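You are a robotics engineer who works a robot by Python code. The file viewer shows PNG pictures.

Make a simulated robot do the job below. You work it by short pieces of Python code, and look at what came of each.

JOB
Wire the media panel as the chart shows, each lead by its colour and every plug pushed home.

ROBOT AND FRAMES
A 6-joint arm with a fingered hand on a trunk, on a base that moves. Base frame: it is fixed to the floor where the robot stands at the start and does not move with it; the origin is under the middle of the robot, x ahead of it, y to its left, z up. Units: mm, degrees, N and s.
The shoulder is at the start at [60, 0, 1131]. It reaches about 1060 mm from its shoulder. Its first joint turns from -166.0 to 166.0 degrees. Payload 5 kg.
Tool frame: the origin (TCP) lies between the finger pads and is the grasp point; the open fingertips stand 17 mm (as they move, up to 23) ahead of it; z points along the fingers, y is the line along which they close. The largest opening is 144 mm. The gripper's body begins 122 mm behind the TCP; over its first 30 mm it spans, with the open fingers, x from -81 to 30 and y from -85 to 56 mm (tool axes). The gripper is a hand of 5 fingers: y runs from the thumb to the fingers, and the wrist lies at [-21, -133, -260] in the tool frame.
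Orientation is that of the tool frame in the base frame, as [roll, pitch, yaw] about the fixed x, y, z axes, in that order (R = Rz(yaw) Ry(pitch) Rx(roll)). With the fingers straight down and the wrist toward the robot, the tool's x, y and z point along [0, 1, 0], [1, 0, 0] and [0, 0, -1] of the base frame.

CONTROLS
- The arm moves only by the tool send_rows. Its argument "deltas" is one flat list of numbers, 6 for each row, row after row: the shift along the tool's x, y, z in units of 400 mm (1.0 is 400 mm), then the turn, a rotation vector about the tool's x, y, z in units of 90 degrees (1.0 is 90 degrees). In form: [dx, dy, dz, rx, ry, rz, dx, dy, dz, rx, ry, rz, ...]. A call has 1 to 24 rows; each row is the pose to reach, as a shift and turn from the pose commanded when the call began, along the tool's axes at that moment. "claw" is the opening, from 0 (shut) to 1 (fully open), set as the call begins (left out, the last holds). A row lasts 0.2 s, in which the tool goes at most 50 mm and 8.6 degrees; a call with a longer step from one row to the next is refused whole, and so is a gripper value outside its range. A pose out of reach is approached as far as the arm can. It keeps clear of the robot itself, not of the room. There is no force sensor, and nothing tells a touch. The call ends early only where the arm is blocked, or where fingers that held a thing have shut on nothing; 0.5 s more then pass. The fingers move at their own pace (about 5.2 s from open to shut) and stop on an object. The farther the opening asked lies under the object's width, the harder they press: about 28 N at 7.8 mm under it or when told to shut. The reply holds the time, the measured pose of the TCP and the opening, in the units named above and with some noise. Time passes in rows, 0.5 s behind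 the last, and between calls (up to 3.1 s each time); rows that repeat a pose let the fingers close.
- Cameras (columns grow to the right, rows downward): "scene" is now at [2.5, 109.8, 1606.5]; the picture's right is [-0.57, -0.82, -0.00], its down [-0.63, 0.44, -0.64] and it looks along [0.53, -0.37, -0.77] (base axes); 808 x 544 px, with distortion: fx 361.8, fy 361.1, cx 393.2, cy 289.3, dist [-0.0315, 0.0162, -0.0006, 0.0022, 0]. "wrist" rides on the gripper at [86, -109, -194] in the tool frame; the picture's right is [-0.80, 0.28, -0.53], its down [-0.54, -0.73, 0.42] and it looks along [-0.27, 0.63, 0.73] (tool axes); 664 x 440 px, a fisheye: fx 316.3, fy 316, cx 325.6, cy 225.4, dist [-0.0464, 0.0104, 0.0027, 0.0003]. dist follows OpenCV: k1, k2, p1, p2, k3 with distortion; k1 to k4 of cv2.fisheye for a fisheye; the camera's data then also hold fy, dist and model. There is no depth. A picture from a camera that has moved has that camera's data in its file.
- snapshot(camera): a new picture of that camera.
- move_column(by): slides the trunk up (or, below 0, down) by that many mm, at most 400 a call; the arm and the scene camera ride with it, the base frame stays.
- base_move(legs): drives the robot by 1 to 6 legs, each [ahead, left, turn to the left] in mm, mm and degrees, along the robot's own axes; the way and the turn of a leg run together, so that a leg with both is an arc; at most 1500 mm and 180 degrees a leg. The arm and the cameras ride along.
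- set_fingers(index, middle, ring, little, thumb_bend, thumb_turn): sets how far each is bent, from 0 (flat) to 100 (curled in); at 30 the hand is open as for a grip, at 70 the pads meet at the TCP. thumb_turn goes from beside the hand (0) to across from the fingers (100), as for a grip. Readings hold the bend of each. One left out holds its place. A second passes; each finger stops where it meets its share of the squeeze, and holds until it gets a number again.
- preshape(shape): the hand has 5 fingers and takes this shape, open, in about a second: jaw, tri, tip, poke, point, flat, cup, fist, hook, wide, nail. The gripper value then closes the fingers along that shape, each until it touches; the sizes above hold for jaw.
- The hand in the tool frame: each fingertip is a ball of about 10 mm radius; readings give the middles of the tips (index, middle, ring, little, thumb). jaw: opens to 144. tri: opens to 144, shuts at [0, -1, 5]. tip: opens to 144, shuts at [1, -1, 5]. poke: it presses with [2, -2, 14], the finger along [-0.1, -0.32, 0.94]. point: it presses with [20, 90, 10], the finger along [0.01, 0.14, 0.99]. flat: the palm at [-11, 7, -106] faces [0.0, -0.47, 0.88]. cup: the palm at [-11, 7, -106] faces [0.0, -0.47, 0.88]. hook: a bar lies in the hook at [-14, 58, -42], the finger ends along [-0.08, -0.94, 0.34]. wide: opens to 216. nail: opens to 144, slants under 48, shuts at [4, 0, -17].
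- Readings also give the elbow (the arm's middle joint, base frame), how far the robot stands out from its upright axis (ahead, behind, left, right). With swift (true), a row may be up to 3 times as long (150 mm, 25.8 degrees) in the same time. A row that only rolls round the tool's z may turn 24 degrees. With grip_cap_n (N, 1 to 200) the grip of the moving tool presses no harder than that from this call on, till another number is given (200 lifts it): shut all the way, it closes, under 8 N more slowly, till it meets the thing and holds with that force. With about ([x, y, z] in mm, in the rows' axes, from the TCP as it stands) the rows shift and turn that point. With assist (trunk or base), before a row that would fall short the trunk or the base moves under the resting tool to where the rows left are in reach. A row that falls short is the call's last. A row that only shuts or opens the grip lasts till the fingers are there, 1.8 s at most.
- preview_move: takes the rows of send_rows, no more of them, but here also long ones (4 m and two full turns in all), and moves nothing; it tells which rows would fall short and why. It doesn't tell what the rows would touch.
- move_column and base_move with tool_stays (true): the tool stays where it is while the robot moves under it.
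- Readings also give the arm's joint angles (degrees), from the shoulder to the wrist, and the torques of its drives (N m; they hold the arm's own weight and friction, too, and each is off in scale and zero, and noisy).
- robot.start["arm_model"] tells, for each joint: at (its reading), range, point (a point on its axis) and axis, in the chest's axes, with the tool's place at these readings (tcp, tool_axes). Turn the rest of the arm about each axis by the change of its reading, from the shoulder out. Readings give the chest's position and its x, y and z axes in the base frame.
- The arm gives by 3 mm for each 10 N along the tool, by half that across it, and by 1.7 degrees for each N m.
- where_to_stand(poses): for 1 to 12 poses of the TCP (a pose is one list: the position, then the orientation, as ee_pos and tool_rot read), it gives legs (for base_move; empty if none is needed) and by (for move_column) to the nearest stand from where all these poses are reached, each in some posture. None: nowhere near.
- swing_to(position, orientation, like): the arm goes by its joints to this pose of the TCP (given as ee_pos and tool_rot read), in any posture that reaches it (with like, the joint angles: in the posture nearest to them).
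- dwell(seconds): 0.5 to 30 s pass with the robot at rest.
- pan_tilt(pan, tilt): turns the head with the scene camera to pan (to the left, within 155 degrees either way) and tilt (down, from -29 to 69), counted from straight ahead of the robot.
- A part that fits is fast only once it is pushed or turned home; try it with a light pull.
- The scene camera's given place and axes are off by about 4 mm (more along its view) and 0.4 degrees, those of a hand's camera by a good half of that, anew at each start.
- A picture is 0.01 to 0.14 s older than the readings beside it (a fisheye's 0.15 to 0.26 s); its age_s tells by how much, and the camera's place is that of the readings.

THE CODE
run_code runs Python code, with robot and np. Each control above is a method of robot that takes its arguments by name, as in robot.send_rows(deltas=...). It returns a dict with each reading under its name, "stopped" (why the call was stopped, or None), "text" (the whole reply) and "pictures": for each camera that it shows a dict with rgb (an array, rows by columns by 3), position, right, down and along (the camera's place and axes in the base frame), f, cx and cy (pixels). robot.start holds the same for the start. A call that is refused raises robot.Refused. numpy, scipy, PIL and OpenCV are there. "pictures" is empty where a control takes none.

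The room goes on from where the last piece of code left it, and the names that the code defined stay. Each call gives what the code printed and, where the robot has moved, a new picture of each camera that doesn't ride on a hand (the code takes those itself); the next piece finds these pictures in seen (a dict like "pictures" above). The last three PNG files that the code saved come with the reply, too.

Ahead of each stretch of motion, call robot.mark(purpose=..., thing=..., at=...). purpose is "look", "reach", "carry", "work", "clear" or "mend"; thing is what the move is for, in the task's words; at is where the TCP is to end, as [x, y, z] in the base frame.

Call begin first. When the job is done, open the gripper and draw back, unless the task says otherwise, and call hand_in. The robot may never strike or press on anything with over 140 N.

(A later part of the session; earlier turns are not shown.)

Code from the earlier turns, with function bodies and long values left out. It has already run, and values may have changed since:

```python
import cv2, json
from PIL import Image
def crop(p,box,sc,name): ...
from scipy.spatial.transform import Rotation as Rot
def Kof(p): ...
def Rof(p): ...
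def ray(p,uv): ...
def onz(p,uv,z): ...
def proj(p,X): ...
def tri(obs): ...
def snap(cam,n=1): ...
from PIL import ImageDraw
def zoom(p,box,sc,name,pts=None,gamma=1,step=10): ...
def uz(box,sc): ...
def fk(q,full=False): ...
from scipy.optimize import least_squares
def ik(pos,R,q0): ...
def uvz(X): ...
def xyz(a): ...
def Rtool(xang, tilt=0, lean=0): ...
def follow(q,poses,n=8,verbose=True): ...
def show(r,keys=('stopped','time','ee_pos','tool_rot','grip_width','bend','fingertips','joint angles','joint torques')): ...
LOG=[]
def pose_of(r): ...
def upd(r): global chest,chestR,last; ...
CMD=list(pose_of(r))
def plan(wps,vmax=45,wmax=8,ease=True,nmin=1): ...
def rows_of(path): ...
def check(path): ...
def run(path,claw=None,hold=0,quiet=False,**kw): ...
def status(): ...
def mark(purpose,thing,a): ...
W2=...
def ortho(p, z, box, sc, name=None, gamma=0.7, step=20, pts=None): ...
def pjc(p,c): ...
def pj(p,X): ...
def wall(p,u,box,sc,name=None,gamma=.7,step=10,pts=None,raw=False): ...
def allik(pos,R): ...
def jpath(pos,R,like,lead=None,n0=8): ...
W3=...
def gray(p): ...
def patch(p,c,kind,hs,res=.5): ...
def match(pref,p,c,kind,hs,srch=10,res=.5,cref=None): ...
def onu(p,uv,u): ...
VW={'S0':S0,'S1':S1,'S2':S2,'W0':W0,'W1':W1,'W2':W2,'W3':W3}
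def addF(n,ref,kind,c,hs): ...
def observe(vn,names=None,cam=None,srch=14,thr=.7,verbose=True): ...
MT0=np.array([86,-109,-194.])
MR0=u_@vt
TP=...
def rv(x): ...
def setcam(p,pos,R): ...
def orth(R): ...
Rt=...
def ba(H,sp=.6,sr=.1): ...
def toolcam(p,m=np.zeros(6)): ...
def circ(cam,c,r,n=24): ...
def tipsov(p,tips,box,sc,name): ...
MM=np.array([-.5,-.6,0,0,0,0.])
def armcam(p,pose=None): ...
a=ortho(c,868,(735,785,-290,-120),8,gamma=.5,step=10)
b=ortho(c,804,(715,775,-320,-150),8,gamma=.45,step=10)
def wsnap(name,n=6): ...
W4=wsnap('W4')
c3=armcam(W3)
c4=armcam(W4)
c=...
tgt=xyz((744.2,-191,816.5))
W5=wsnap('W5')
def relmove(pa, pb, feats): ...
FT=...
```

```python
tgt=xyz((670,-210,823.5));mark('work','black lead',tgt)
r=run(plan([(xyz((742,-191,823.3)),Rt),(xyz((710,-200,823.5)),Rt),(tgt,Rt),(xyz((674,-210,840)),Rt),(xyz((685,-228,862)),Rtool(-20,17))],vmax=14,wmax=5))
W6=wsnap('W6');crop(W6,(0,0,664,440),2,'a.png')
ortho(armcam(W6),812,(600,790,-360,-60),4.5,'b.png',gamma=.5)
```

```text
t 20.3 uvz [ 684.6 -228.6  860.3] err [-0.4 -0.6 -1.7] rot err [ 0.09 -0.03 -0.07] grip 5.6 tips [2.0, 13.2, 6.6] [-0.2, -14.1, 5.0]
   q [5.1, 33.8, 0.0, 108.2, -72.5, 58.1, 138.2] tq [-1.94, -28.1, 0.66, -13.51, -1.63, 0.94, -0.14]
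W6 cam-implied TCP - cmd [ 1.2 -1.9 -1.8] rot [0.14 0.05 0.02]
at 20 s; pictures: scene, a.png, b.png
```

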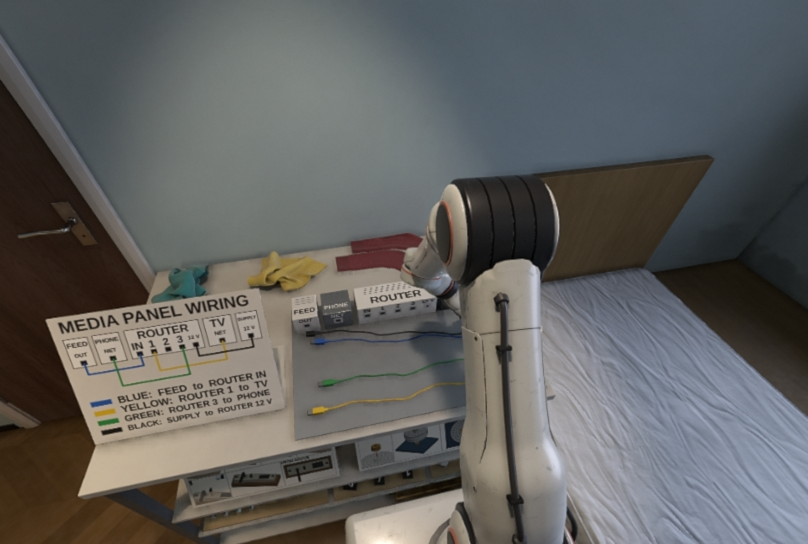

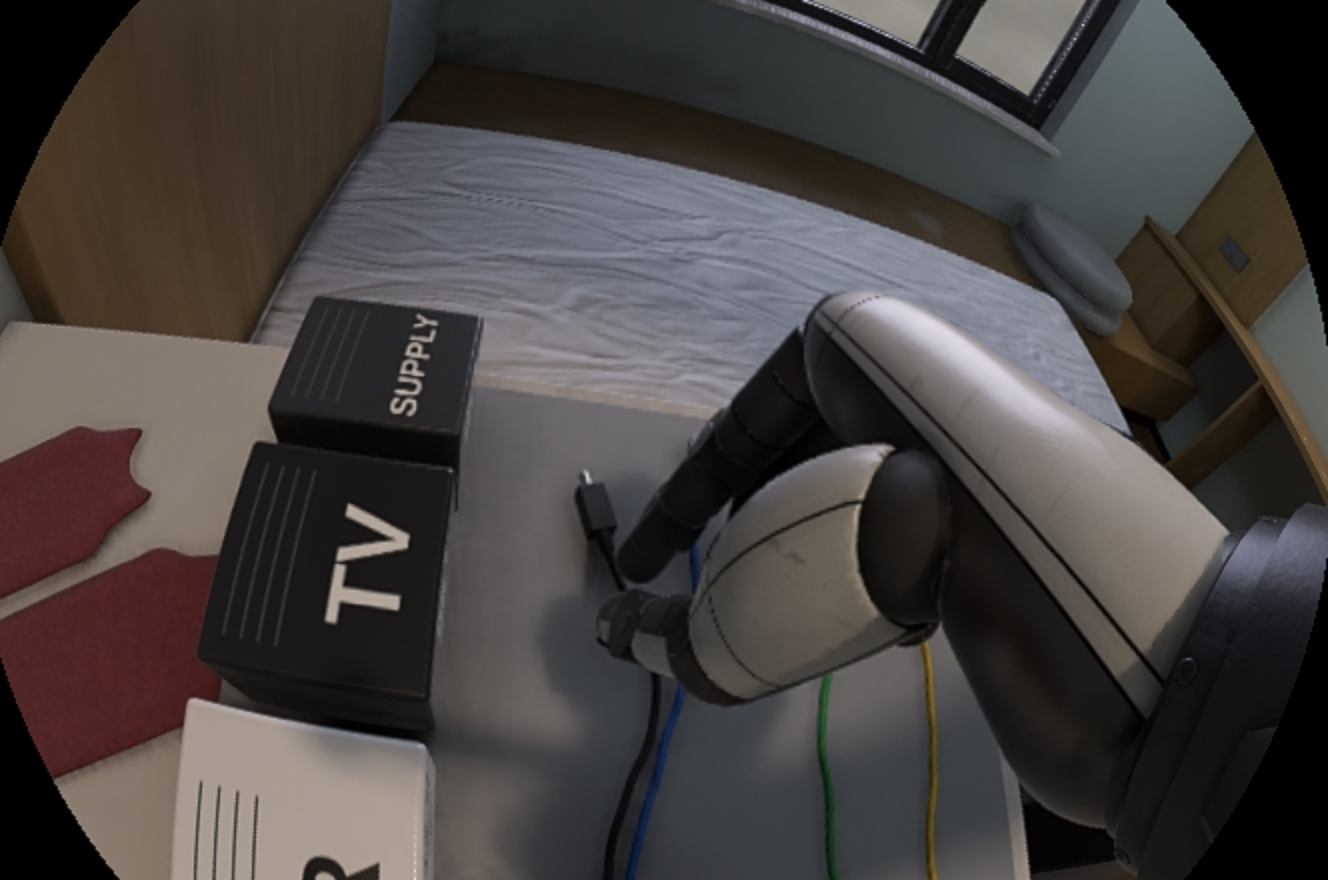

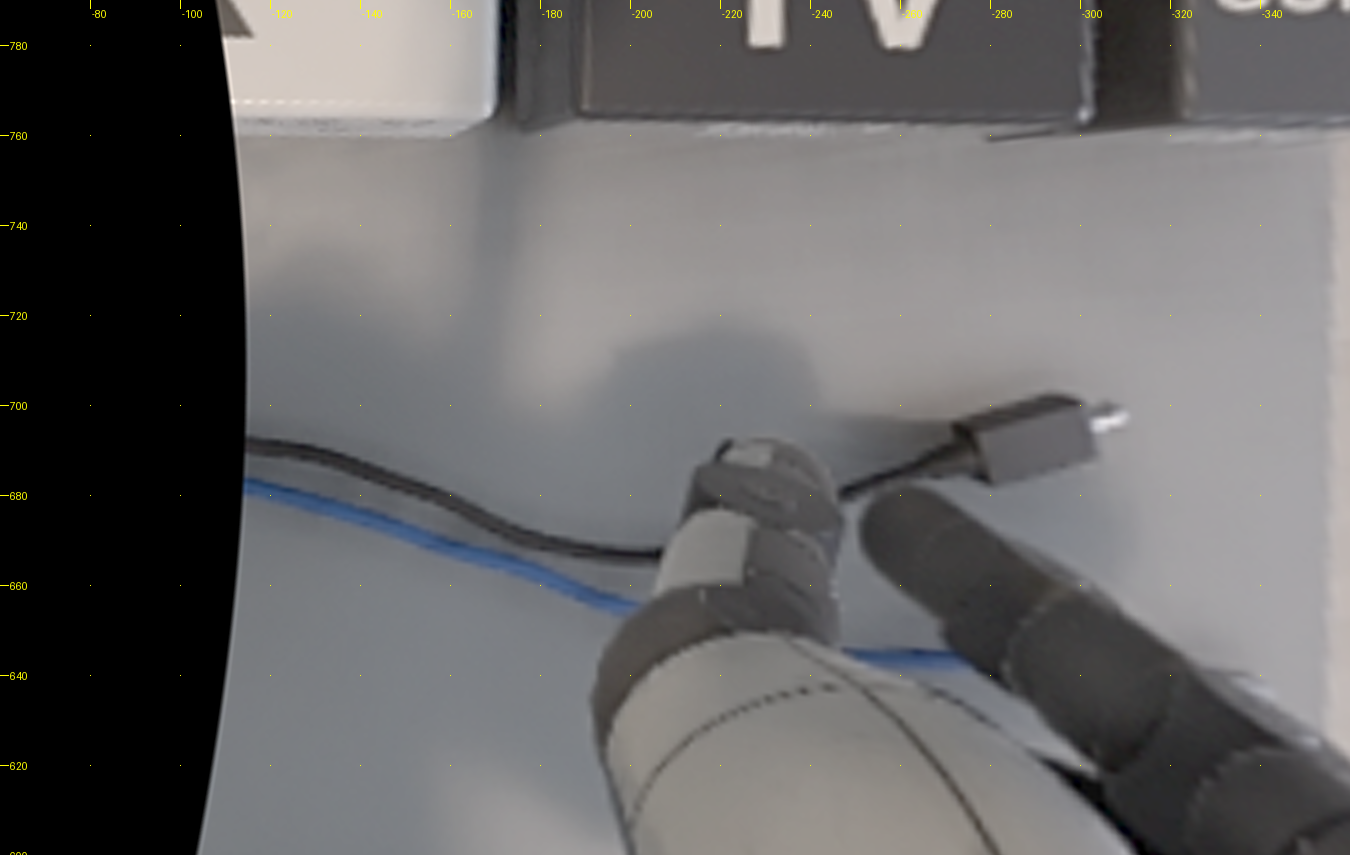

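```python
from scipy.ndimage import gaussian_filter, binary_dilation, binary_erosion
def hit_box(o,d,lo,hi):
    with np.errstate(all='ignore'):
        t1=(lo-o)/d;t2=(hi-o)/d
    tn=np.minimum(t1,t2);tf=np.maximum(t1,t2).min(1);ax=tn.argmax(1);t=tn.max(1)
    return np.where(t<tf,t,np.inf),ax
def hit_cone(o,d,x0,x1,r0,r1):
    k=(r1-r0)/(x1-x0);ro=r0+k*(o[0]-x0)
    a=d[:,1]**2+d[:,2]**2-(k*d[:,0])**2;b=o[1]*d[:,1]+o[2]*d[:,2]-ro*k*d[:,0];c=o[1]**2+o[2]**2-ro**2
    D=b*b-a*c;t=(-b-np.sqrt(np.maximum(D,0)))/a;x=o[0]+t*d[:,0];t=np.where((D>0)&(x>x0)&(x<x1),t,np.inf);f=np.zeros(len(d),int)
    for xe,re in((x0,r0),(x1,r1)):
        te=(xe-o[0])/d[:,0];ok=((o[1]+te*d[:,1])**2+(o[2]+te*d[:,2])**2<re*re)&(te<t)&(te>0);t=np.where(ok,te,t);f=np.where(ok,1,f)
    return t,f
# plug frame: origin at body centre, x to the nose, y left, z up
DIM={'k':dict(L=26.,W=13.,H=13.,nl=10.,nw=5.5,nh=5.5,bl=12.,br=4.5),'rj':dict(L=26.,W=14.,H=12.,nl=12.,nw=11.7,nh=8.,bl=12.,br=4.5)}
NF=9
def labels(o,d,kind,D):
    h=np.array([D['L'],D['W'],D['H']])/2
    t,lab=hit_box(o,d,-h,h);lab=np.where(np.isfinite(t),lab+1,0)
    if kind=='k': t2,l2=hit_cone(o,d,h[0],h[0]+D['nl'],D['nw']/2,D['nw']/2+1e-6)
    else: t2,l2=hit_box(o,d,np.array([h[0],-D['nw']/2,-D['nh']/2]),np.array([h[0]+D['nl'],D['nw']/2,D['nh']/2]))
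    m=t2<t;lab=np.where(m,l2+4,lab);t=np.minimum(t,t2)
    t2,l2=hit_cone(o,d,-h[0]-D['bl'],-h[0],2.4,D['br']);m=t2<t;lab=np.where(m,7,lab);t=np.minimum(t,t2)
    t2,l2=hit_cone(o,d,-h[0]-D['bl']-10,-h[0]-D['bl'],1.9,1.9001);m=t2<t;lab=np.where(m,8,lab)
    return lab
def Rplug(a): return Rot.from_euler('ZYX',[a[0],-a[1],a[2]],degrees=True).as_matrix()  # yaw, pitch(nose up +), roll ; in uvz
class PlugView:
    SS=4
    def __init__(s,cam,kind,D,x,mask=None,band=3,sig=.75):
        s.cam=cam;s.kind=kind;s.sig=sig;R=Rplug(x[3:]);cs=np.array([[a,b,c] for a in(-D['L']/2-8,D['L']/2+D['nl']) for b in(-7,7) for c in(-7,7)])
        uv=pj(cam,xyz(x[:3]+cs@R.T));H,Wd=cam['rgb'].shape[:2]
        x0,y0=np.maximum(np.floor(uv.min(0)).astype(int)-6,0);x1,y1=np.minimum(np.ceil(uv.max(0)).astype(int)+7,[Wd,H]);s.box=(int(x0),int(y0),int(x1),int(y1));S=s.SS
        gx,gy=np.meshgrid(x0-.5+(np.arange((x1-x0)*S)+.5)/S,y0-.5+(np.arange((y1-y0)*S)+.5)/S);s.sh=gx.shape
        rg=np.random.default_rng(0);gx=gx+(rg.random(s.sh)-.5)/S;gy=gy+(rg.random(s.sh)-.5)/S
        s.d=uvz(ray(cam,np.c_[gx.ravel(),gy.ravel()]));s.o=uvz(cam['position']);s.img=cam['rgb'][y0:y1,x0:x1].astype(float)
        cv_=s.cover(x,D);m=binary_dilation(cv_[1:7].sum(0)>.5,iterations=band)&~(cv_[8]>.05)
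        if mask is not None: m&=~mask[y0:y1,x0:x1]
        s.m=m;yy,xx=np.nonzero(m);s.xy=np.c_[xx-xx.mean(),yy-yy.mean()]/20
        cell=9;G=[]
        for a in np.arange(0,x1-x0+cell,cell):
            for b in np.arange(0,y1-y0+cell,cell):
                g=np.maximum(0,1-abs(xx-a)/cell)*np.maximum(0,1-abs(yy-b)/cell)
                if (g*cv_[0][m]).sum()>.3: G.append(g)
        s.G=np.array(G).T
    def cover(s,x,D):
        R=Rplug(x[3:]);lab=labels((s.o-x[:3])@R,s.d@R,s.kind,D).reshape(s.sh);S=s.SS
        oh=np.array([(lab==i).reshape(s.sh[0]//S,S,s.sh[1]//S,S).mean((1,3)) for i in range(NF)])
        return gaussian_filter(oh,(0,s.sig,s.sig))
    def res(s,x,D,full=False):
        c=s.cover(x,D)[:,s.m].T
        A=np.c_[c,c[:,1:8]*s.xy[:,:1],c[:,1:8]*s.xy[:,1:],c[:,:1]*s.G];y=s.img[s.m]
        lam=np.r_[np.full(NF,1e-3),np.full(14,.3),np.full(s.G.shape[1],.05)]
        co=np.linalg.solve(A.T@A+np.diag(lam),A.T@y);r=A@co-y
        if full: return A@co,co[:NF]
        r=r.ravel();return np.sign(r)*np.sqrt(2*9*(np.sqrt(1+r*r/9)-1))
    def pic(s,x,D,sc=10,gamma=.5):
        fit,co=s.res(x,D,True);im=s.img.copy()*.4;im[s.m]=fit
        g=lambda a:Image.fromarray((255*(np.clip(a,0,255)/255)**gamma).astype(np.uint8)).resize((a.shape[1]*sc,a.shape[0]*sc),Image.BICUBIC)
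        a=g(s.img);drawplug(a,s.cam,s.box,sc,s.kind,D,x);return np.concatenate([np.array(a),np.array(g(im))],1)
def drawplug(im,cam,box,sc,kind,D,x,col=(255,0,0)):
    d=ImageDraw.Draw(im);R=Rplug(x[3:]);h=np.array([D['L'],D['W'],D['H']])/2;o=(uvz(cam['position'])-x[:3])@R
    for lo,hi in((-h,h),(np.array([h[0],-D['nw']/2,-D['nh']/2]),np.array([h[0]+D['nl'],D['nw']/2,D['nh']/2]))):
        for ax in range(3):
            for val,vis in((lo[ax],o[ax]<lo[ax]),(hi[ax],o[ax]>hi[ax])):
                if not vis: continue
                i,j=[k for k in range(3) if k!=ax];Q=np.zeros((5,3));Q[:,ax]=val;Q[:,i]=[lo[i],hi[i],hi[i],lo[i],lo[i]];Q[:,j]=[lo[j],lo[j],hi[j],hi[j],lo[j]]
                uv=(pj(cam,xyz(x[:3]+Q@R.T))+.5-box[:2])*sc;d.line([tuple(p) for p in uv],fill=col)
def gn(f,x0,steps,it=12):
    x=np.array(x0,float);steps=np.array(steps,float);r=f(x);lam=1e-3
    for k in range(it):
        J=np.array([(f(x+e*steps)-f(x-e*steps))/2 for e in np.eye(len(x))]).T;H=J.T@J;ok=False
        for t in range(5):
            dx=-np.linalg.solve(H+lam*np.diag(np.diag(H))+1e-9*np.eye(len(x)),J.T@r);dx*=min(1,6/abs(dx).max());r2=f(x+dx*steps)
            if r2@r2<r@r:
                r3=f(x+2*dx*steps)
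                if r3@r3<r2@r2: dx*=2;r2=r3
                x=x+dx*steps;r=r2;lam/=3;ok=True;break
            lam*=8
        if not ok or abs(dx).max()<.05: break
    return x,r,np.sqrt(np.diag(np.linalg.pinv(H)))*steps*r.std()
def save_row(ims,name):
    h=max(a.shape[0] for a in ims);Image.fromarray(np.concatenate([np.pad(a,((0,h-a.shape[0]),(0,4),(0,0))) for a in ims],1)).save(name)
ZM=808.
def handmask(p,grow=2.5):
    c=toolcam(p,MM);im=Image.new('L',(664,440));d=ImageDraw.Draw(im);t=p['tips']
    for pts_ in (np.r_[circ(c,t[0],9+grow*.6),circ(c,np.array([5,(t[0][1]+70)/2+8,-30]),10+grow)],np.r_[circ(c,t[4],10+grow*.6),circ(c,t[4]+[3,-12,-15],11+grow*.6),circ(c,t[4]+[0,-25,-60],13+grow)]):
        d.polygon([tuple(q) for q in cv2.convexHull(pts_.astype(np.float32))[:,0]],fill=1)
    return np.array(im)>0
c6=armcam(W6,(W6['cmd'][0]+xyz((0,-.7,-1.5)),W6['cmd'][1]))
D=dict(DIM['k']);x=np.array([693,-286,ZM+6.5,-74,0,0.]);keys=['L','W','H','nl','br']
for rep in range(2):
    pv=PlugView(c6,'k',D,x,handmask(W6))
    def un(y):
        D2=dict(D);D2.update(zip(keys,y[3:]));return np.array([y[0],y[1],ZM+D2['H']/2,y[2],0,0]),D2
    y,r_,sd=gn(lambda y:pv.res(*un(y)),[x[0],x[1],x[3]]+[D[k] for k in keys],[.2,.2,.8]+[.3]*5);x,D=un(y)
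    print(x,y[3:],sd,r_.std())
save_row([pv.pic(x,D,12)],'a.png')
S3=snap('scene',6);ortho(S3,804,(480,800,-300,300),2.2,'b.png')
```

```text
[ 693.11 -285.99  813.97  -74.07    0.      0.  ] [24.25 12.52 11.94 10.25  4.41] [0.02 0.05 0.1  0.06 0.05 0.09 0.15 0.12] 3.763052766936692
[ 693.12 -285.96  813.96  -74.13    0.      0.  ] [24.25 12.42 11.92 10.31  4.48] [0.03 0.06 0.11 0.06 0.06 0.11 0.14 0.14] 3.880282072097288
at 20 s; pictures: a.png, b.png
```

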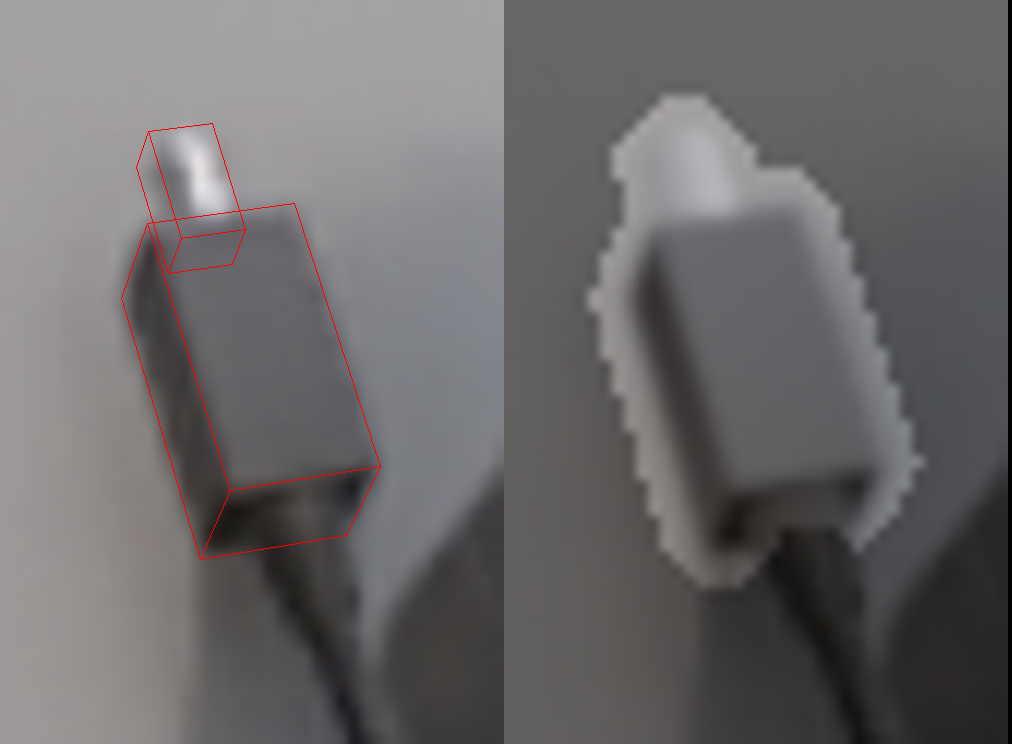

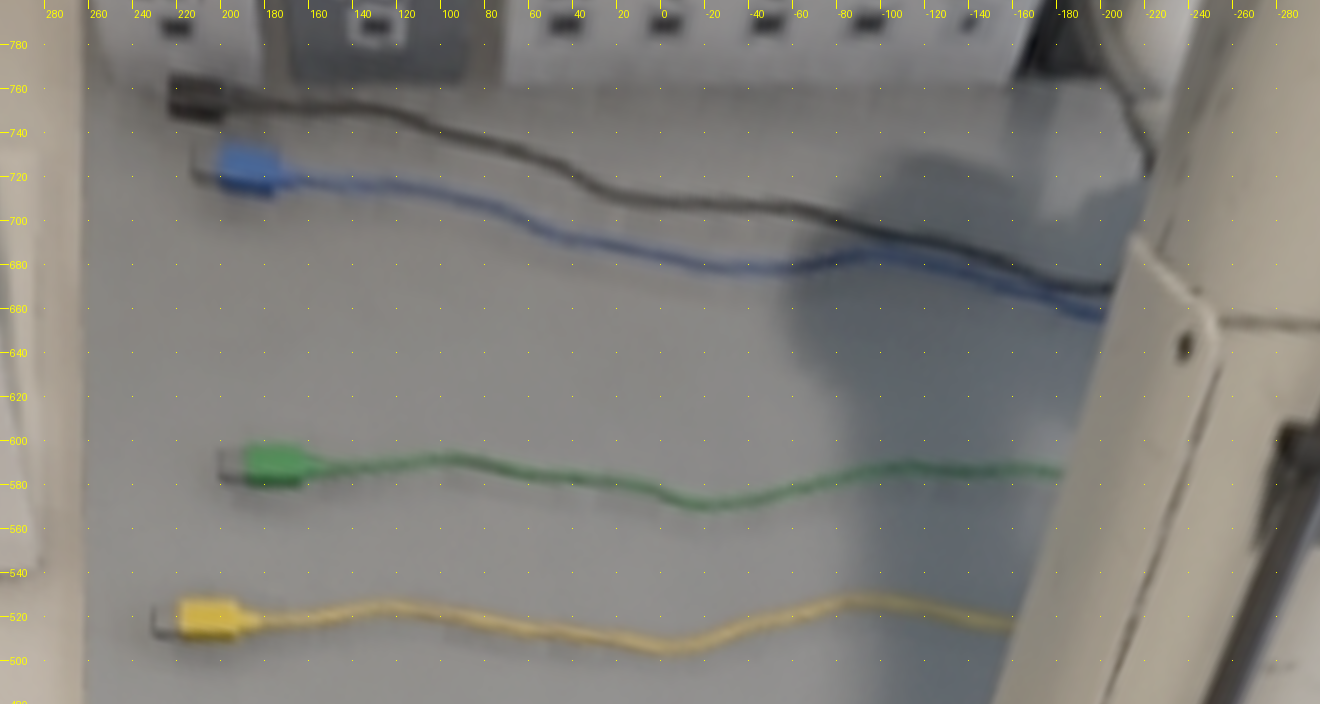

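```python
DIM['k'].update(L=24.,W=12.,H=12.,nl=10.)
PC=np.array([1.3,-.5,5.2])   # pinch centre in the tool frame
def grasp_pose(x,kind,side='A',back=3.,tilt=None,zm=None):
    R=Rtool(x[3]-3,tilt or 20) if side=='A' else Rtool(x[3]+180-2,-(tilt or 28))
    c=np.array([x[0],x[1],(zm or ZM)+9.6])-back*Rplug([x[3],0,0])[:,0]
    return xyz(c)-R@PC,R
g,Rg=grasp_pose(x,'k');print(uvz(g));xk=x.copy()
path=plan([(g+[0,0,35],Rtool(-65,19)),(g+[0,0,18],Rg)],vmax=25,wmax=7.5)
if check(path)<1:
    mark('reach','black plug',g);r=run(path,claw=.17)
    W7=wsnap('W7');crop(W7,(0,0,664,440),2,'a.png')
    def fit_flat(p,kind,x,zm=None,cam=None,keys=(),name='b.png',free_z=False):
        D=dict(DIM[kind]);cam=cam or armcam(p);z0=(zm or ZM)
        for rep in range(3):
            pv=PlugView(cam,kind,D,x,handmask(p),band=5 if rep==0 else 3,sig=1.5 if rep==0 else .75);ks=keys if rep else ()
            def un(y):
                D2=dict(D);D2.update(zip(ks,y[3:]));return np.array([y[0],y[1],z0+D2['H']/2,y[2],0,0]),D2
            y,r_,sd=gn(lambda y:pv.res(*un(y)),[x[0],x[1],x[3]]+[D[k] for k in ks],np.array([.2,.2,.8]+[.3]*len(ks))*(2 if rep==0 else 1));x,D=un(y)
        print('plug',x,y[3:],'rms',r_.std().round(2));save_row([pv.pic(x,D,10)],name);return x
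    x=fit_flat(W7,'k',xk)
```

```text
[ 691.14 -280.26  822.04]
rows 9 end q [ 10.  58.   0.  68. -62. 103. 142.] err 0.0 max dq 6.5 min q6 60
t 22.6 uvz [ 690.  -280.6  839.3] err [-1.2 -0.3 -0.7] rot err [0.09 0.5  0.06] grip 23.2 tips [1.8, 20.6, 5.4] [-0.1, -24.1, 5.4]
   q [10.1, 58.1, 0.0, 67.5, -61.9, 103.9, 141.5] tq [-1.17, -36.12, 0.19, -13.73, -1.51, 1.0, -0.12]
W7 cam-implied TCP - cmd [ 0.5 -0.9 -1.2] rot [0.06 0.43 0.35]
plug [ 695.42 -287.13  814.    -73.43    0.      0.  ] [] rms 3.68
at 23 s; pictures: scene, a.png, b.png
```

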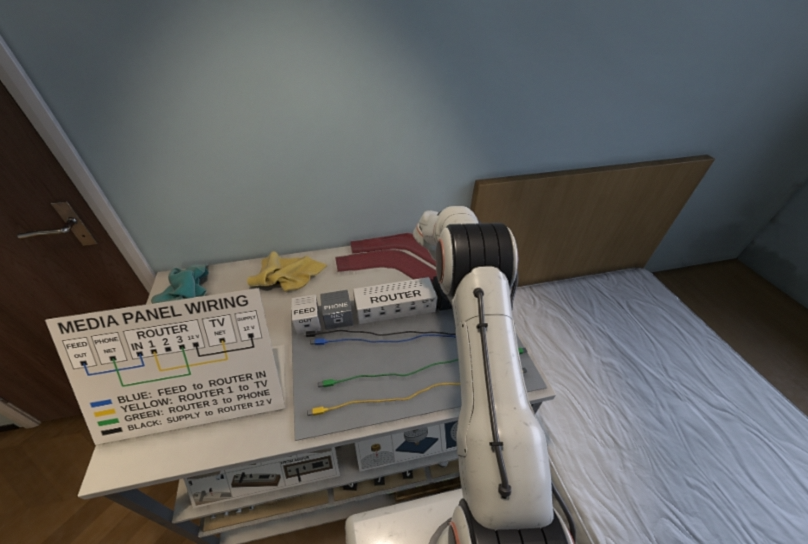

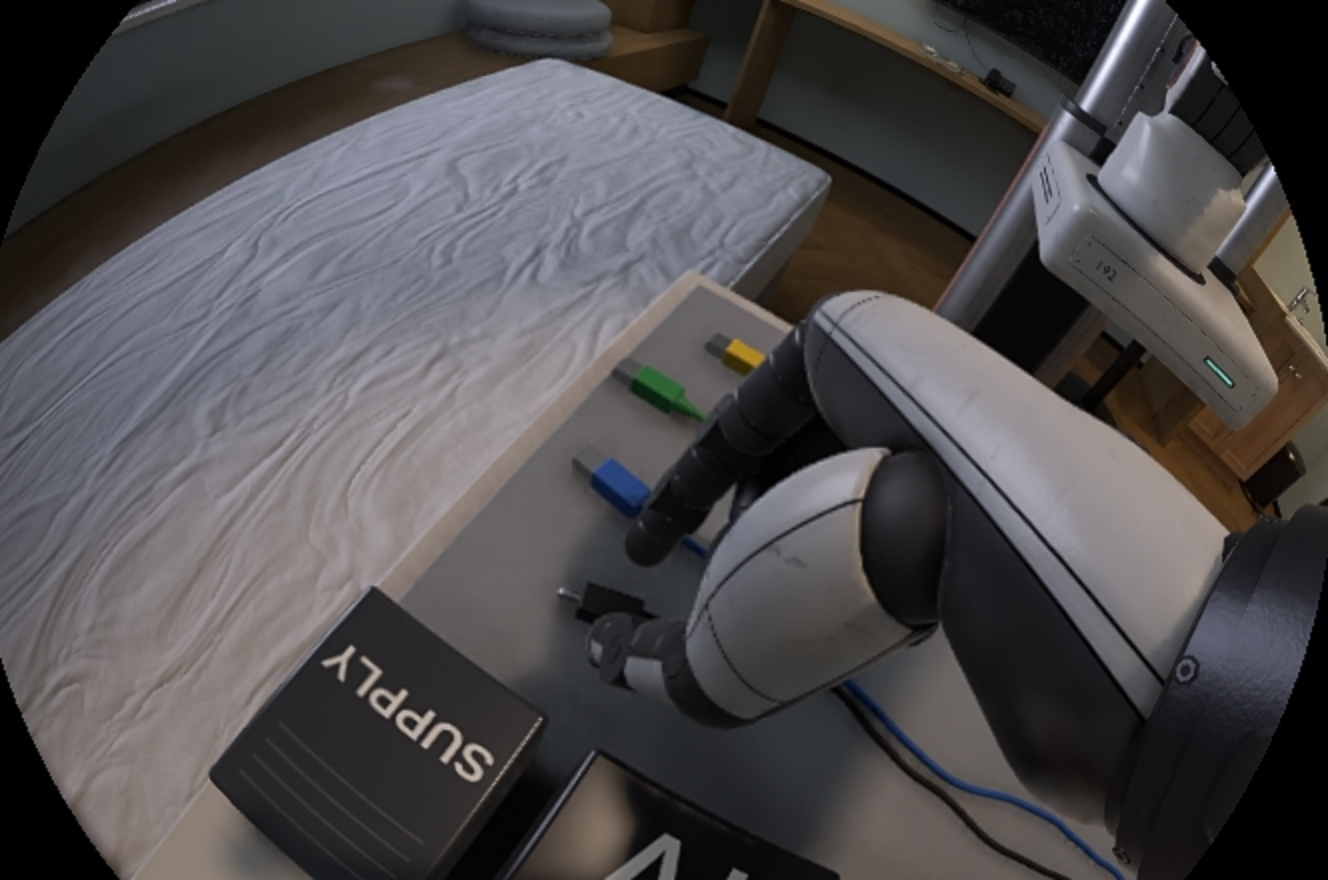

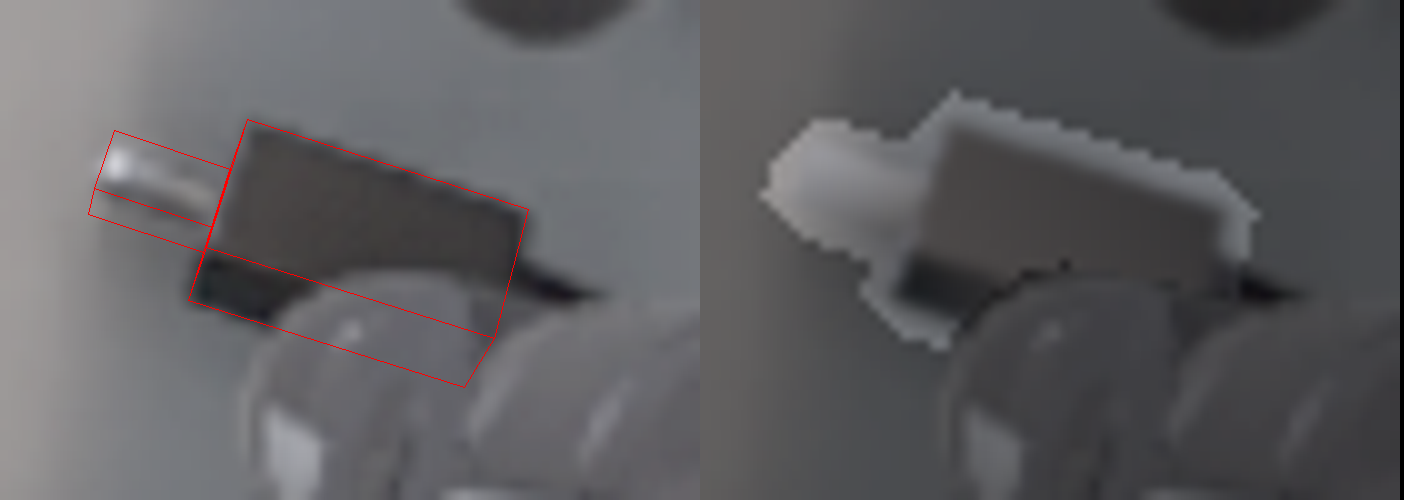

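```python
F={};OBS={};CAM={}
for vn in ('W2','W3','W4','W5','W6','W7'): CAM[vn]=armcam(VW[vn],TP[vn])
ZT=874.;UW=759.5;ZS=841.
a=[np.array(ortho(CAM[v],ZT,(750,850,-360,80),3.2,gamma=.55,step=10)) for v in('W2','W3','W6')]
Image.fromarray(np.concatenate(a)).save('a.png')
wall(CAM['W2'],UW+1,(800,885,-270,80),4,'b.png')
```

```text
at 23 s; pictures: a.png, b.png
```

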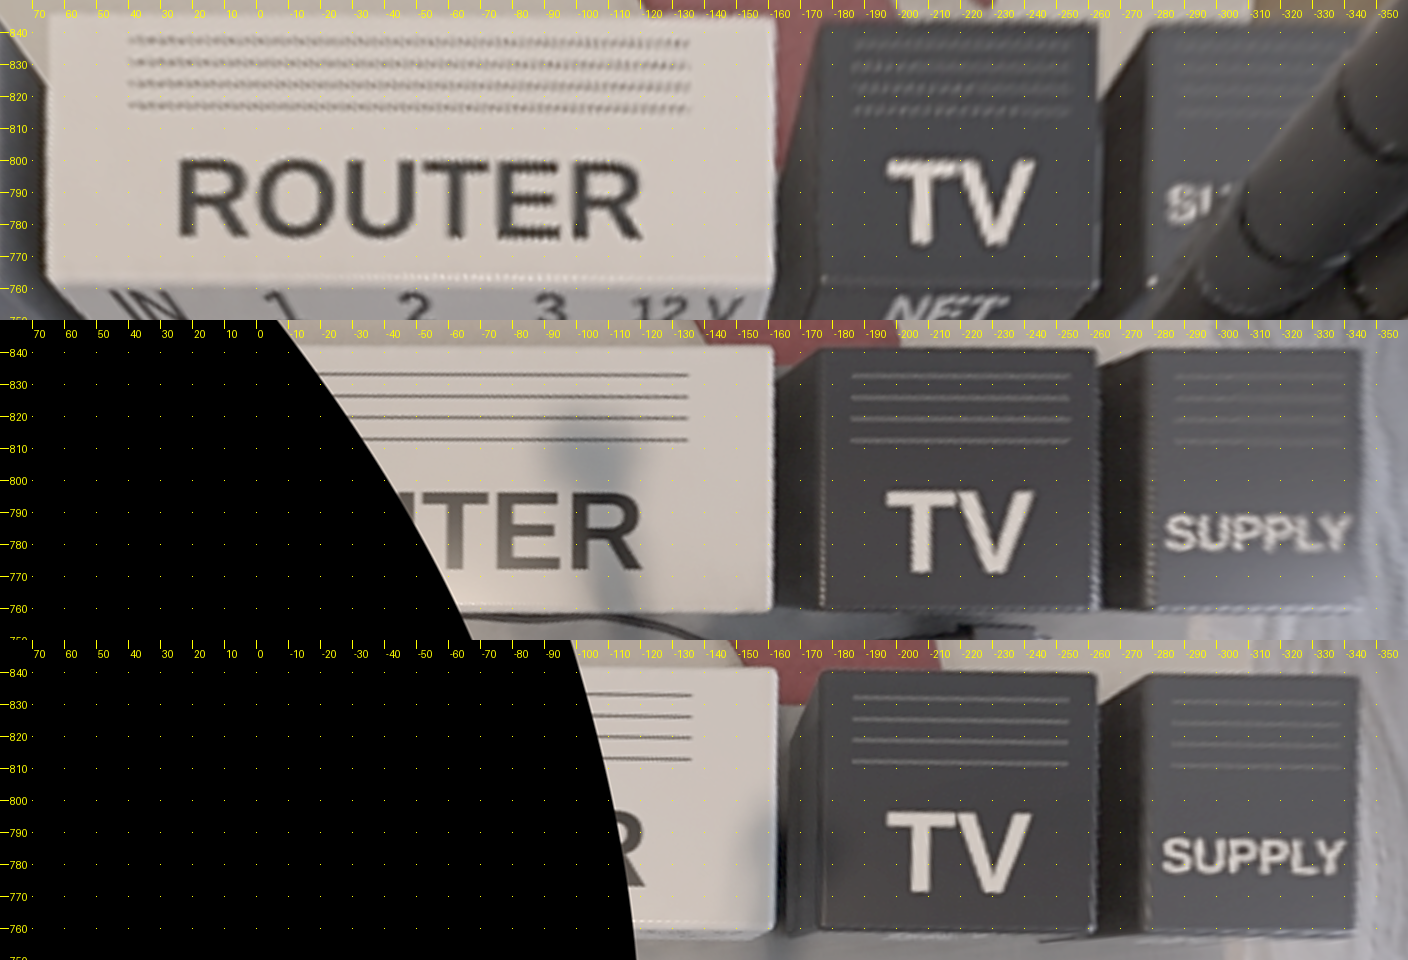

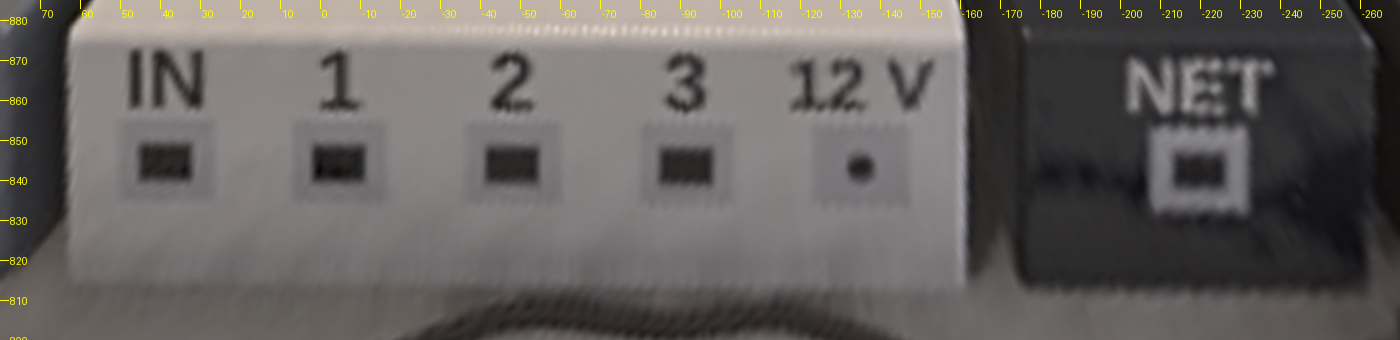

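```python
def addF(n,ref,kind,c,hs,w=1): F[n]=dict(ref=ref,uv=pj(CAM[ref],xyz(c))[0],c=np.array(c,float),kind=kind,hs=hs,w=w)
for n,c,hs in [('T',(784,-61),(15,11)),('E',(784,-84),(15,11)),('R2',(784,-109),(15,14)),('rv',(823,-133),(14,8)),('tvl',(822,-187),(14,6)),('tvr',(822,-252),(14,6)),('tT',(784,-207),(16,13)),('tV',(784,-231),(16,14))]: addF(n,'W3','top',c+(ZT,),hs)
for n,c,hs in [('SU',(783,-293),(9,12)),('PP',(783,-312),(9,11)),('LY',(782,-330),(9,11)),('svl',(820,-288),(14,6)),('svr',(820,-335),(14,7))]: addF(n,'W6','top',c+(ZT,),hs)
for n,c,hs in [('R1',(788,13),(15,14)),('O',(788,-12),(15,12)),('U',(788,-38),(15,12)),('rvl',(827,38),(14,8))]: addF(n,'W2','top',c+(ZT,),hs)
addF('rB','W3','top',(841,-160,ZT),(6,6),.5);addF('sB','W6','top',(838,-343,ZT),(6,6),.4)
addF('x_sock','W3','top',uvz(onz(CAM['W3'],[(163,164)],811))[0],(22,20),.6)
for n,v in (('IN',38.7),('1',-4.6),('2',-48),('3',-91.5),('12V',-135.2),('TV',-219.8)): addF('s'+n,'W2','wall',(UW+1,v,844.5+(v-38.7)*.0085),(13,15))
def hole(cam,c,thr=.5):
    c=np.array(c,float)
    for i in range(3):
        a,vv,zz=wall(cam,c[0],(c[2]-7.5,c[2]+7.5,c[1]-9.5,c[1]+9.5),4,gamma=1,raw=True);g=a.mean(2)
        hi=np.median(np.r_[g[0],g[-1],g[:,0],g[:,-1]]);lo=np.percentile(g,3);w_=np.clip(((hi-g)/(hi-lo)-.25)/.5,0,1)
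        c[1]=(w_*vv).sum()/w_.sum();c[2]=(w_*zz).sum()/w_.sum()
    return c,w_.sum(1).max()/4,w_.sum(0).max()/4
for n in ('IN','1','2','3','12V','TV'):
    c,w_,h_=hole(CAM['W2'],F['s'+n]['c']);addF('s'+n,'W2','wall',c,(13,15));print(n,c,w_.round(1),h_.round(1))
def edge(cam,c,axis,rng=5,hw=6):
    kind='wall' if axis==2 else 'top';a,_,_=patch(cam,c,kind,(rng,hw),.25);g=gaussian_filter(np.gradient((a**2).mean(1)),2);i=abs(g[4:-4]).argmax()+4
    c=np.array(c,float);c[axis]+=i*.25-rng;return pj(cam,xyz(c))[0],c
EDG=[]
for v in (50,30,10,-150,-190,-210,-230,-250): uv,c=edge(CAM['W2'],(UW+1,v,813),2,4);EDG.append(('W2','bot',uv));print(c,end='')
for vn in ('W3','W4'):
    for v in (-145,-195,-215,-255,-300,-330): uv,c=edge(CAM[vn],(758,v,ZT),0,2.5);EDG.append((vn,'front',uv));print(c,end='')
def visible(vn):
    # features not hidden by the hand
    p=VW[vn];out=[]
    for n,f in F.items():
        uv=pj(CAM[vn],xyz(f['c']))[0]
        if cv2.pointPolygonTest(HAND,(float(uv[0]),float(uv[1])),True)<-10: out.append(n)
    return out
HAND=np.array([(308,270),(355,205),(405,150),(430,143),(470,165),(664,260),(664,440),(490,440),(465,320),(365,368),(296,345),(292,315)],np.float32)
NV=['W2','W3','W4','W5','W6','W7']
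for vn in NV: observe(vn,visible(vn),CAM[vn],srch=6,thr=.8)
POSE={}
def ba2():
    global ZT,UW,ZS
    fn=[n for n in F];nf=len(fn)
    def unp(x):
        zt,zs=x[:2];X=x[2:2+3*nf].reshape(-1,3).copy();d=x[2+3*nf:].reshape(-1,6)
        for i,n in enumerate(fn):
            if F[n]['kind']=='wall':
                X[i,0]=UW
                if n[0]=='s': X[i,2]=zs
            elif n[:2]!='x_': X[i,2]=zt
        return zt,zs,X,d,{v:(TP[v][0]+xyz(d[i,:3]),rv(xyz(d[i,3:]))@TP[v][1]) for i,v in enumerate(NV)}
    ids={v:[i for i,n in enumerate(fn) if (v,n) in OBS] for v in NV};ob={v:np.array([OBS[v,fn[i]] for i in ids[v]]).reshape(-1,2) for v in NV};ww={v:np.array([F[fn[i]]['w'] for i in ids[v]])[:,None] for v in NV}
    er=[ray(setcam(VW[v],np.zeros(3),np.eye(3)),[uv])[0] for v,k,uv in EDG]
    def f(x):
        zt,zs,X,d,Ps=unp(x);C={v:armcam(VW[v],Ps[v]) for v in NV};res=[]
        for v in NV: res.append(((pj(C[v],xyz(X[ids[v]]))-ob[v])*ww[v]/.15).ravel())
        for (v,k,uv),dr in zip(EDG,er):
            o=uvz(C[v]['position']);dd=uvz(Rof(C[v])@dr);z=ZM if k=='bot' else zt-1.5;res.append([(o[0]+dd[0]*(z-o[2])/dd[2]-UW)/.4])
        t=VW['W5']['tips'][0];res.append([((Ps['W5'][0]+Ps['W5'][1]@t)[2]-ZM-9.4)/.1])
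        res.append((d/[3,3,3,.4,.4,.4]).ravel());res.append((x[2:2+3*nf]-x0[2:2+3*nf])*1e-3)
        return np.concatenate(res)
    x0=np.r_[ZT,ZS,np.concatenate([F[n]['c'] for n in fn]),np.concatenate([np.r_[uvz(POSE[v][0]-TP[v][0]),uvz(np.degrees(Rot.from_matrix(POSE[v][1]@TP[v][1].T).as_rotvec()))] if v in POSE else np.zeros(6) for v in NV])]
    s=least_squares(f,x0,x_scale='jac',max_nfev=15);s=least_squares(f,s.x,loss='soft_l1',f_scale=1.5,x_scale='jac',max_nfev=15)
    ZT,ZS,X,d,Ps=unp(s.x);sd=np.sqrt(np.diag(np.linalg.pinv(s.jac.T@s.jac)))
    print('cost',round(s.cost,1),len(s.fun),'ZT,ZS',ZT.round(2),ZS.round(2),sd[:2])
    for i,v in enumerate(NV):
        POSE[v]=Ps[v];CAM[v]=armcam(VW[v],Ps[v]);e=pj(CAM[v],xyz(X[ids[v]]))-ob[v];print(v,'map - reading',d[i],'n',len(e),'rms',e.std().round(2),[(fn[j],a.round(1).tolist()) for j,a in zip(ids[v],e) if abs(a).max()>.5])
    for n,Y in zip(fn,X): F[n]['c']=Y
ba2()
for vn in NV: observe(vn,visible(vn),CAM[vn],srch=3,thr=.8,verbose=False)
ba2();print({n:F[n]['c'].round(2).tolist() for n in F})
```

```text
IN [760.5   38.62 844.35] 13.3 9.4
1 [760.5   -4.64 843.97] 13.1 9.1
2 [760.5  -48.05 843.67] 13.4 9.4
3 [760.5  -91.58 843.28] 13.5 9.3
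12V [ 760.5  -135.23  842.89] 6.6 6.5
TV [ 760.5  -219.88  842.13] 13.5 9.3
[760.5   50.   814.75][760.5   30.   814.25][760.5   10.   814.25][ 760.5 -150.   812.5][ 760.5  -190.    812.25][ 760.5 -210.   812. ][ 760.5  -230.    811.75][ 760.5 -250.   811.5][ 758.5 -145.   874. ][ 758.5 -195.   874. ][ 757.75 -215.    874.  ][ 758.25 -255.    874.  ][ 757.75 -300.    874.  ][ 759. -330.  874.][ 759.5 -145.   874. ][ 759.5 -195.   874. ][ 759.5 -215.   874. ][ 758.75 -255.    874.  ][ 759.5 -300.   874. ][ 759.5 -330.   874. ]W2 [('E', 0.94, [3.4, 0.0, 0.0]), ('R2', 0.94, [3.3, -0.1, 0.0]), ('tT', 0.98, [3.0, -0.2, 0.0]), ('tV', 0.98, [3.0, -0.2, 0.0]), ('rB', 0.99, [3.0, -0.6, 0.0]), ('x_sock', 0.98, [0.1, -1.6, 0.0])]
W3 [('SU', 0.94, [0.8, -1.2, 0.0]), ('PP', 0.95, [1.1, -1.4, 0.0]), ('LY', 0.93, [1.1, -1.6, 0.0]), ('svl', 0.91, [1.4, -1.0, 0.0]), ('sB', 0.98, [2.3, -0.5, 0.0])]
W4 [('E', 0.97, [0.8, 1.1, 0.0]), ('R2', 0.98, [0.7, 1.4, 0.0]), ('rv', 0.94, [0.4, 1.6, 0.0]), ('tvl', 0.93, [0.3, 2.0, 0.0]), ('tvr', 0.95, [0.1, 2.7, 0.0]), ('tT', 0.99, [0.5, 2.3, 0.0]), ('tV', 0.99, [0.5, 2.5, 0.0]), ('SU', 0.9, [1.2, 1.9, 0.0]), ('PP', 0.82, [1.4, 1.8, 0.0]), ('svl', 0.89, [1.5, 1.7, 0.0]), ('rB', 0.99, [0.1, 1.9, 0.0]), ('sB', 0.99, [2.0, 3.0, 0.0]), ('x_sock', 1.0, [-1.0, 2.6, 0.0])]
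W5 [('E', 0.96, [0.8, 0.9, 0.0]), ('R2', 0.97, [0.7, 1.5, 0.0]), ('rv', 0.93, [-0.1, 2.0, 0.0]), ('tvl', 0.92, [-0.2, 3.1, 0.0]), ('tvr', 0.93, [-0.4, 5.0, 0.0]), ('tT', 0.99, [0.4, 3.7, 0.0]), ('tV', 0.98, [0.6, 4.3, 0.0]), ('SU', 0.9, [1.2, 4.6, 0.0]), ('PP', 0.82, [1.4, 4.9, 0.0]), ('svl', 0.88, [0.9, 4.5, 0.0]), ('rB', 0.99, [-0.6, 2.8, 0.0]), ('x_sock', 0.99, [-2.8, 4.8, 0.0])]
W6 [('rv', 0.93, [0.1, -1.2, 0.0]), ('tvl', 0.96, [-0.4, -0.4, -0.0]), ('tvr', 0.95, [-1.0, 0.4, 0.0]), ('tT', 0.99, [-0.2, 0.2, 0.0]), ('tV', 0.98, [-0.2, 0.4, 0.0]), ('rB', 0.99, [-0.6, -1.3, -0.0]), ('x_sock', 0.99, [-3.1, -2.3, -0.0])]
W7 [('SU', 0.92, [1.7, -1.3, 0.0]), ('PP', 0.94, [1.9, -1.2, 0.0]), ('LY', 0.95, [2.0, -1.0, 0.0]), ('svr', 0.88, [1.8, -0.7, 0.0]), ('sB', 0.97, [2.4, -1.1, 0.0])]
cost 19.9 283 ZT,ZS 871.28 838.44 [0.34 0.28]
W2 map - reading [-1.61  0.   -2.55 -0.07  0.09  0.28] n 16 rms 0.07 []
W3 map - reading [ 1.1   0.49 -2.64 -0.01 -0.07  0.07] n 15 rms 0.09 []
W4 map - reading [ 0.48 -0.66 -1.03  0.07 -0.05  0.18] n 13 rms 0.11 []
W5 map - reading [ 0.46 -0.64  0.88 -0.09 -0.14  0.17] n 12 rms 0.08 []
W6 map - reading [ 0.84  0.28 -0.03  0.2  -0.17  0.66] n 13 rms 0.12 []
W7 map - reading [0.49 0.52 0.52 0.02 0.11 0.24] n 5 rms 0.1 []
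cost 19.3 285 ZT,ZS 871.31 838.46 [0.34 0.28]
W2 map - reading [-1.7   0.11 -2.36 -0.09  0.1   0.27] n 16 rms 0.07 []
W3 map - reading [ 1.11  0.53 -2.62 -0.02 -0.1   0.07] n 15 rms 0.08 []
W4 map - reading [ 0.48 -0.65 -1.02  0.04 -0.06  0.18] n 13 rms 0.11 []
W5 map - reading [ 0.46 -0.66  0.87 -0.13 -0.16  0.18] n 13 rms 0.09 []
W6 map - reading [ 0.86  0.24 -0.14  0.19 -0.21  0.66] n 13 rms 0.13 []
W7 map - reading [0.45 0.42 0.55 0.03 0.13 0.28] n 5 rms 0.12 []
{'T': [784.94, -60.39, 871.31], 'E': [784.97, -83.4, 871.31], 'R2': [784.98, -108.4, 871.31], 'rv': [824.09, -132.41, 871.31], 'tvl': [823.15, -186.5, 871.31], 'tvr': [823.23, -251.6, 871.31], 'tT': [785.12, -206.51, 871.31], 'tV': [785.15, -230.54, 871.31], 'SU': [785.07, -293.81, 871.31], 'PP': [785.28, -312.99, 871.31], 'LY': [784.46, -331.2, 871.31], 'svl': [822.62, -288.67, 871.31], 'svr': [823.0, -335.79, 871.31], 'R1': [784.85, 13.53, 871.31], 'O': [785.0, -11.42, 871.31], 'U': [785.16, -37.37, 871.31], 'rvl': [823.56, 38.61, 871.31], 'rB': [842.07, -159.44, 871.31], 'sB': [841.73, -343.91, 871.31], 'x_sock': [947.13, -280.83, 802.8], 'sIN': [759.5, 40.88, 838.46], 's1': [759.5, -3.01, 838.46], 's2': [759.5, -46.94, 838.46], 's3': [759.5, -90.9, 838.46], 's12V': [759.5, -134.87, 838.46], 'sTV': [759.5, -219.84, 838.46]}
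at 23 s; pictures: none, as the robot has not moved
```

```python
ROFF=np.array([0,0,.25])
def locate(vn,srch=7,quiet=False):
    p=VW[vn];d=np.r_[0,0,0,ROFF];P_=lambda d:(TP[vn][0]+xyz(d[:3]),rv(xyz(d[3:]))@TP[vn][1])
    for s_ in (srch,2.5):
        CAM[vn]=armcam(p,P_(d));vis=visible(vn)
        if vis: observe(vn,vis,CAM[vn],srch=s_,thr=.8,verbose=False)
        ns=[n for n in F if (vn,n) in OBS]
        if not ns: print(vn,'no map features');POSE[vn]=P_(d);return POSE[vn]
        X=xyz([F[n]['c'] for n in ns]);ob=np.array([OBS[vn,n] for n in ns]);w_=np.array([F[n]['w'] for n in ns])[:,None]
        f=lambda d:np.r_[((pj(armcam(p,P_(d)),X)-ob)*w_/.15).ravel(),d[:3]/2,(d[3:]-ROFF)/.25]
        s=least_squares(f,d,loss='soft_l1');s=least_squares(f,s.x,loss='cauchy',f_scale=2);d=s.x
    POSE[vn]=P_(d);CAM[vn]=armcam(p,POSE[vn]);e=pj(CAM[vn],X)-ob;sd=np.sqrt(np.diag(np.linalg.pinv(s.jac.T@s.jac)))
    bad=[n for n,a in zip(ns,e) if abs(a).max()>.7]
    for n in bad: OBS.pop((vn,n))
    if not quiet: print(vn,'map pos',uvz(POSE[vn][0]),'-cmd',uvz(POSE[vn][0]-p['cmd'][0]),'-read',d,'sd',sd[:3],'n',len(ns),'med',np.median(abs(e)).round(2),bad)
    return POSE[vn]
def tocmd(vn,pos,R):
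    pm,Rm=POSE[vn];pc,Rc=VW[vn]['cmd'];return pc+(pos-pm),R@Rm.T@Rc
x=fit_flat(W7,'k',x,cam=CAM['W7'])
PC=np.array([1.0,-1.,5.5])
g,Rg=grasp_pose(x,'k');gc,Rc=tocmd('W7',g,Rg);print(uvz(g),uvz(gc))
mark('reach','black plug',gc);r=run(plan([(gc+[0,0,-.3],Rc)],vmax=8))
W8=wsnap('W8');locate('W8');x8=fit_flat(W8,'k',x,cam=CAM['W8'],name='a.png')
for t in(0,4): print(Rplug(x8[3:]).T@(uvz(POSE['W8'][0]+POSE['W8'][1]@W8['tips'][t])-x8[:3]))
```

```text
plug [ 694.69 -286.8   814.    -73.82    0.      0.  ] [] rms 3.65
[ 692.24 -281.4   822.43] [ 692.97 -281.49  822.62]
t 23.6 uvz [ 692.7 -281.   823.6] err [-0.3  0.4  1.3] rot err [-0.11 -0.18  0.13] grip 24.6 tips [3.5, 22.0, 5.8] [0.4, -23.0, 4.2]
   q [10.1, 59.4, 0.0, 67.4, -60.8, 101.3, 143.9] tq [-0.01, -32.7, 0.02, -11.31, -1.19, 0.62, -0.21]
W8 cam-implied TCP - cmd [ 2.1  0.5 -0. ] rot [-0.03 -0.22  0.46]
W8 map pos [ 692.6  -281.94  823.15] -cmd [-0.37 -0.45  0.84] -read [-0.05 -0.9  -0.45  0.03  0.16  0.35] sd [0.19 0.33 0.66] n 5 med 0.03 []
plug [ 695.08 -287.36  814.    -72.59    0.      0.  ] [] rms 3.15
[ -2.2  -23.02   4.7 ]
[-2.44 22.11  5.6 ]
at 24 s; pictures: scene, b.png, a.png
```

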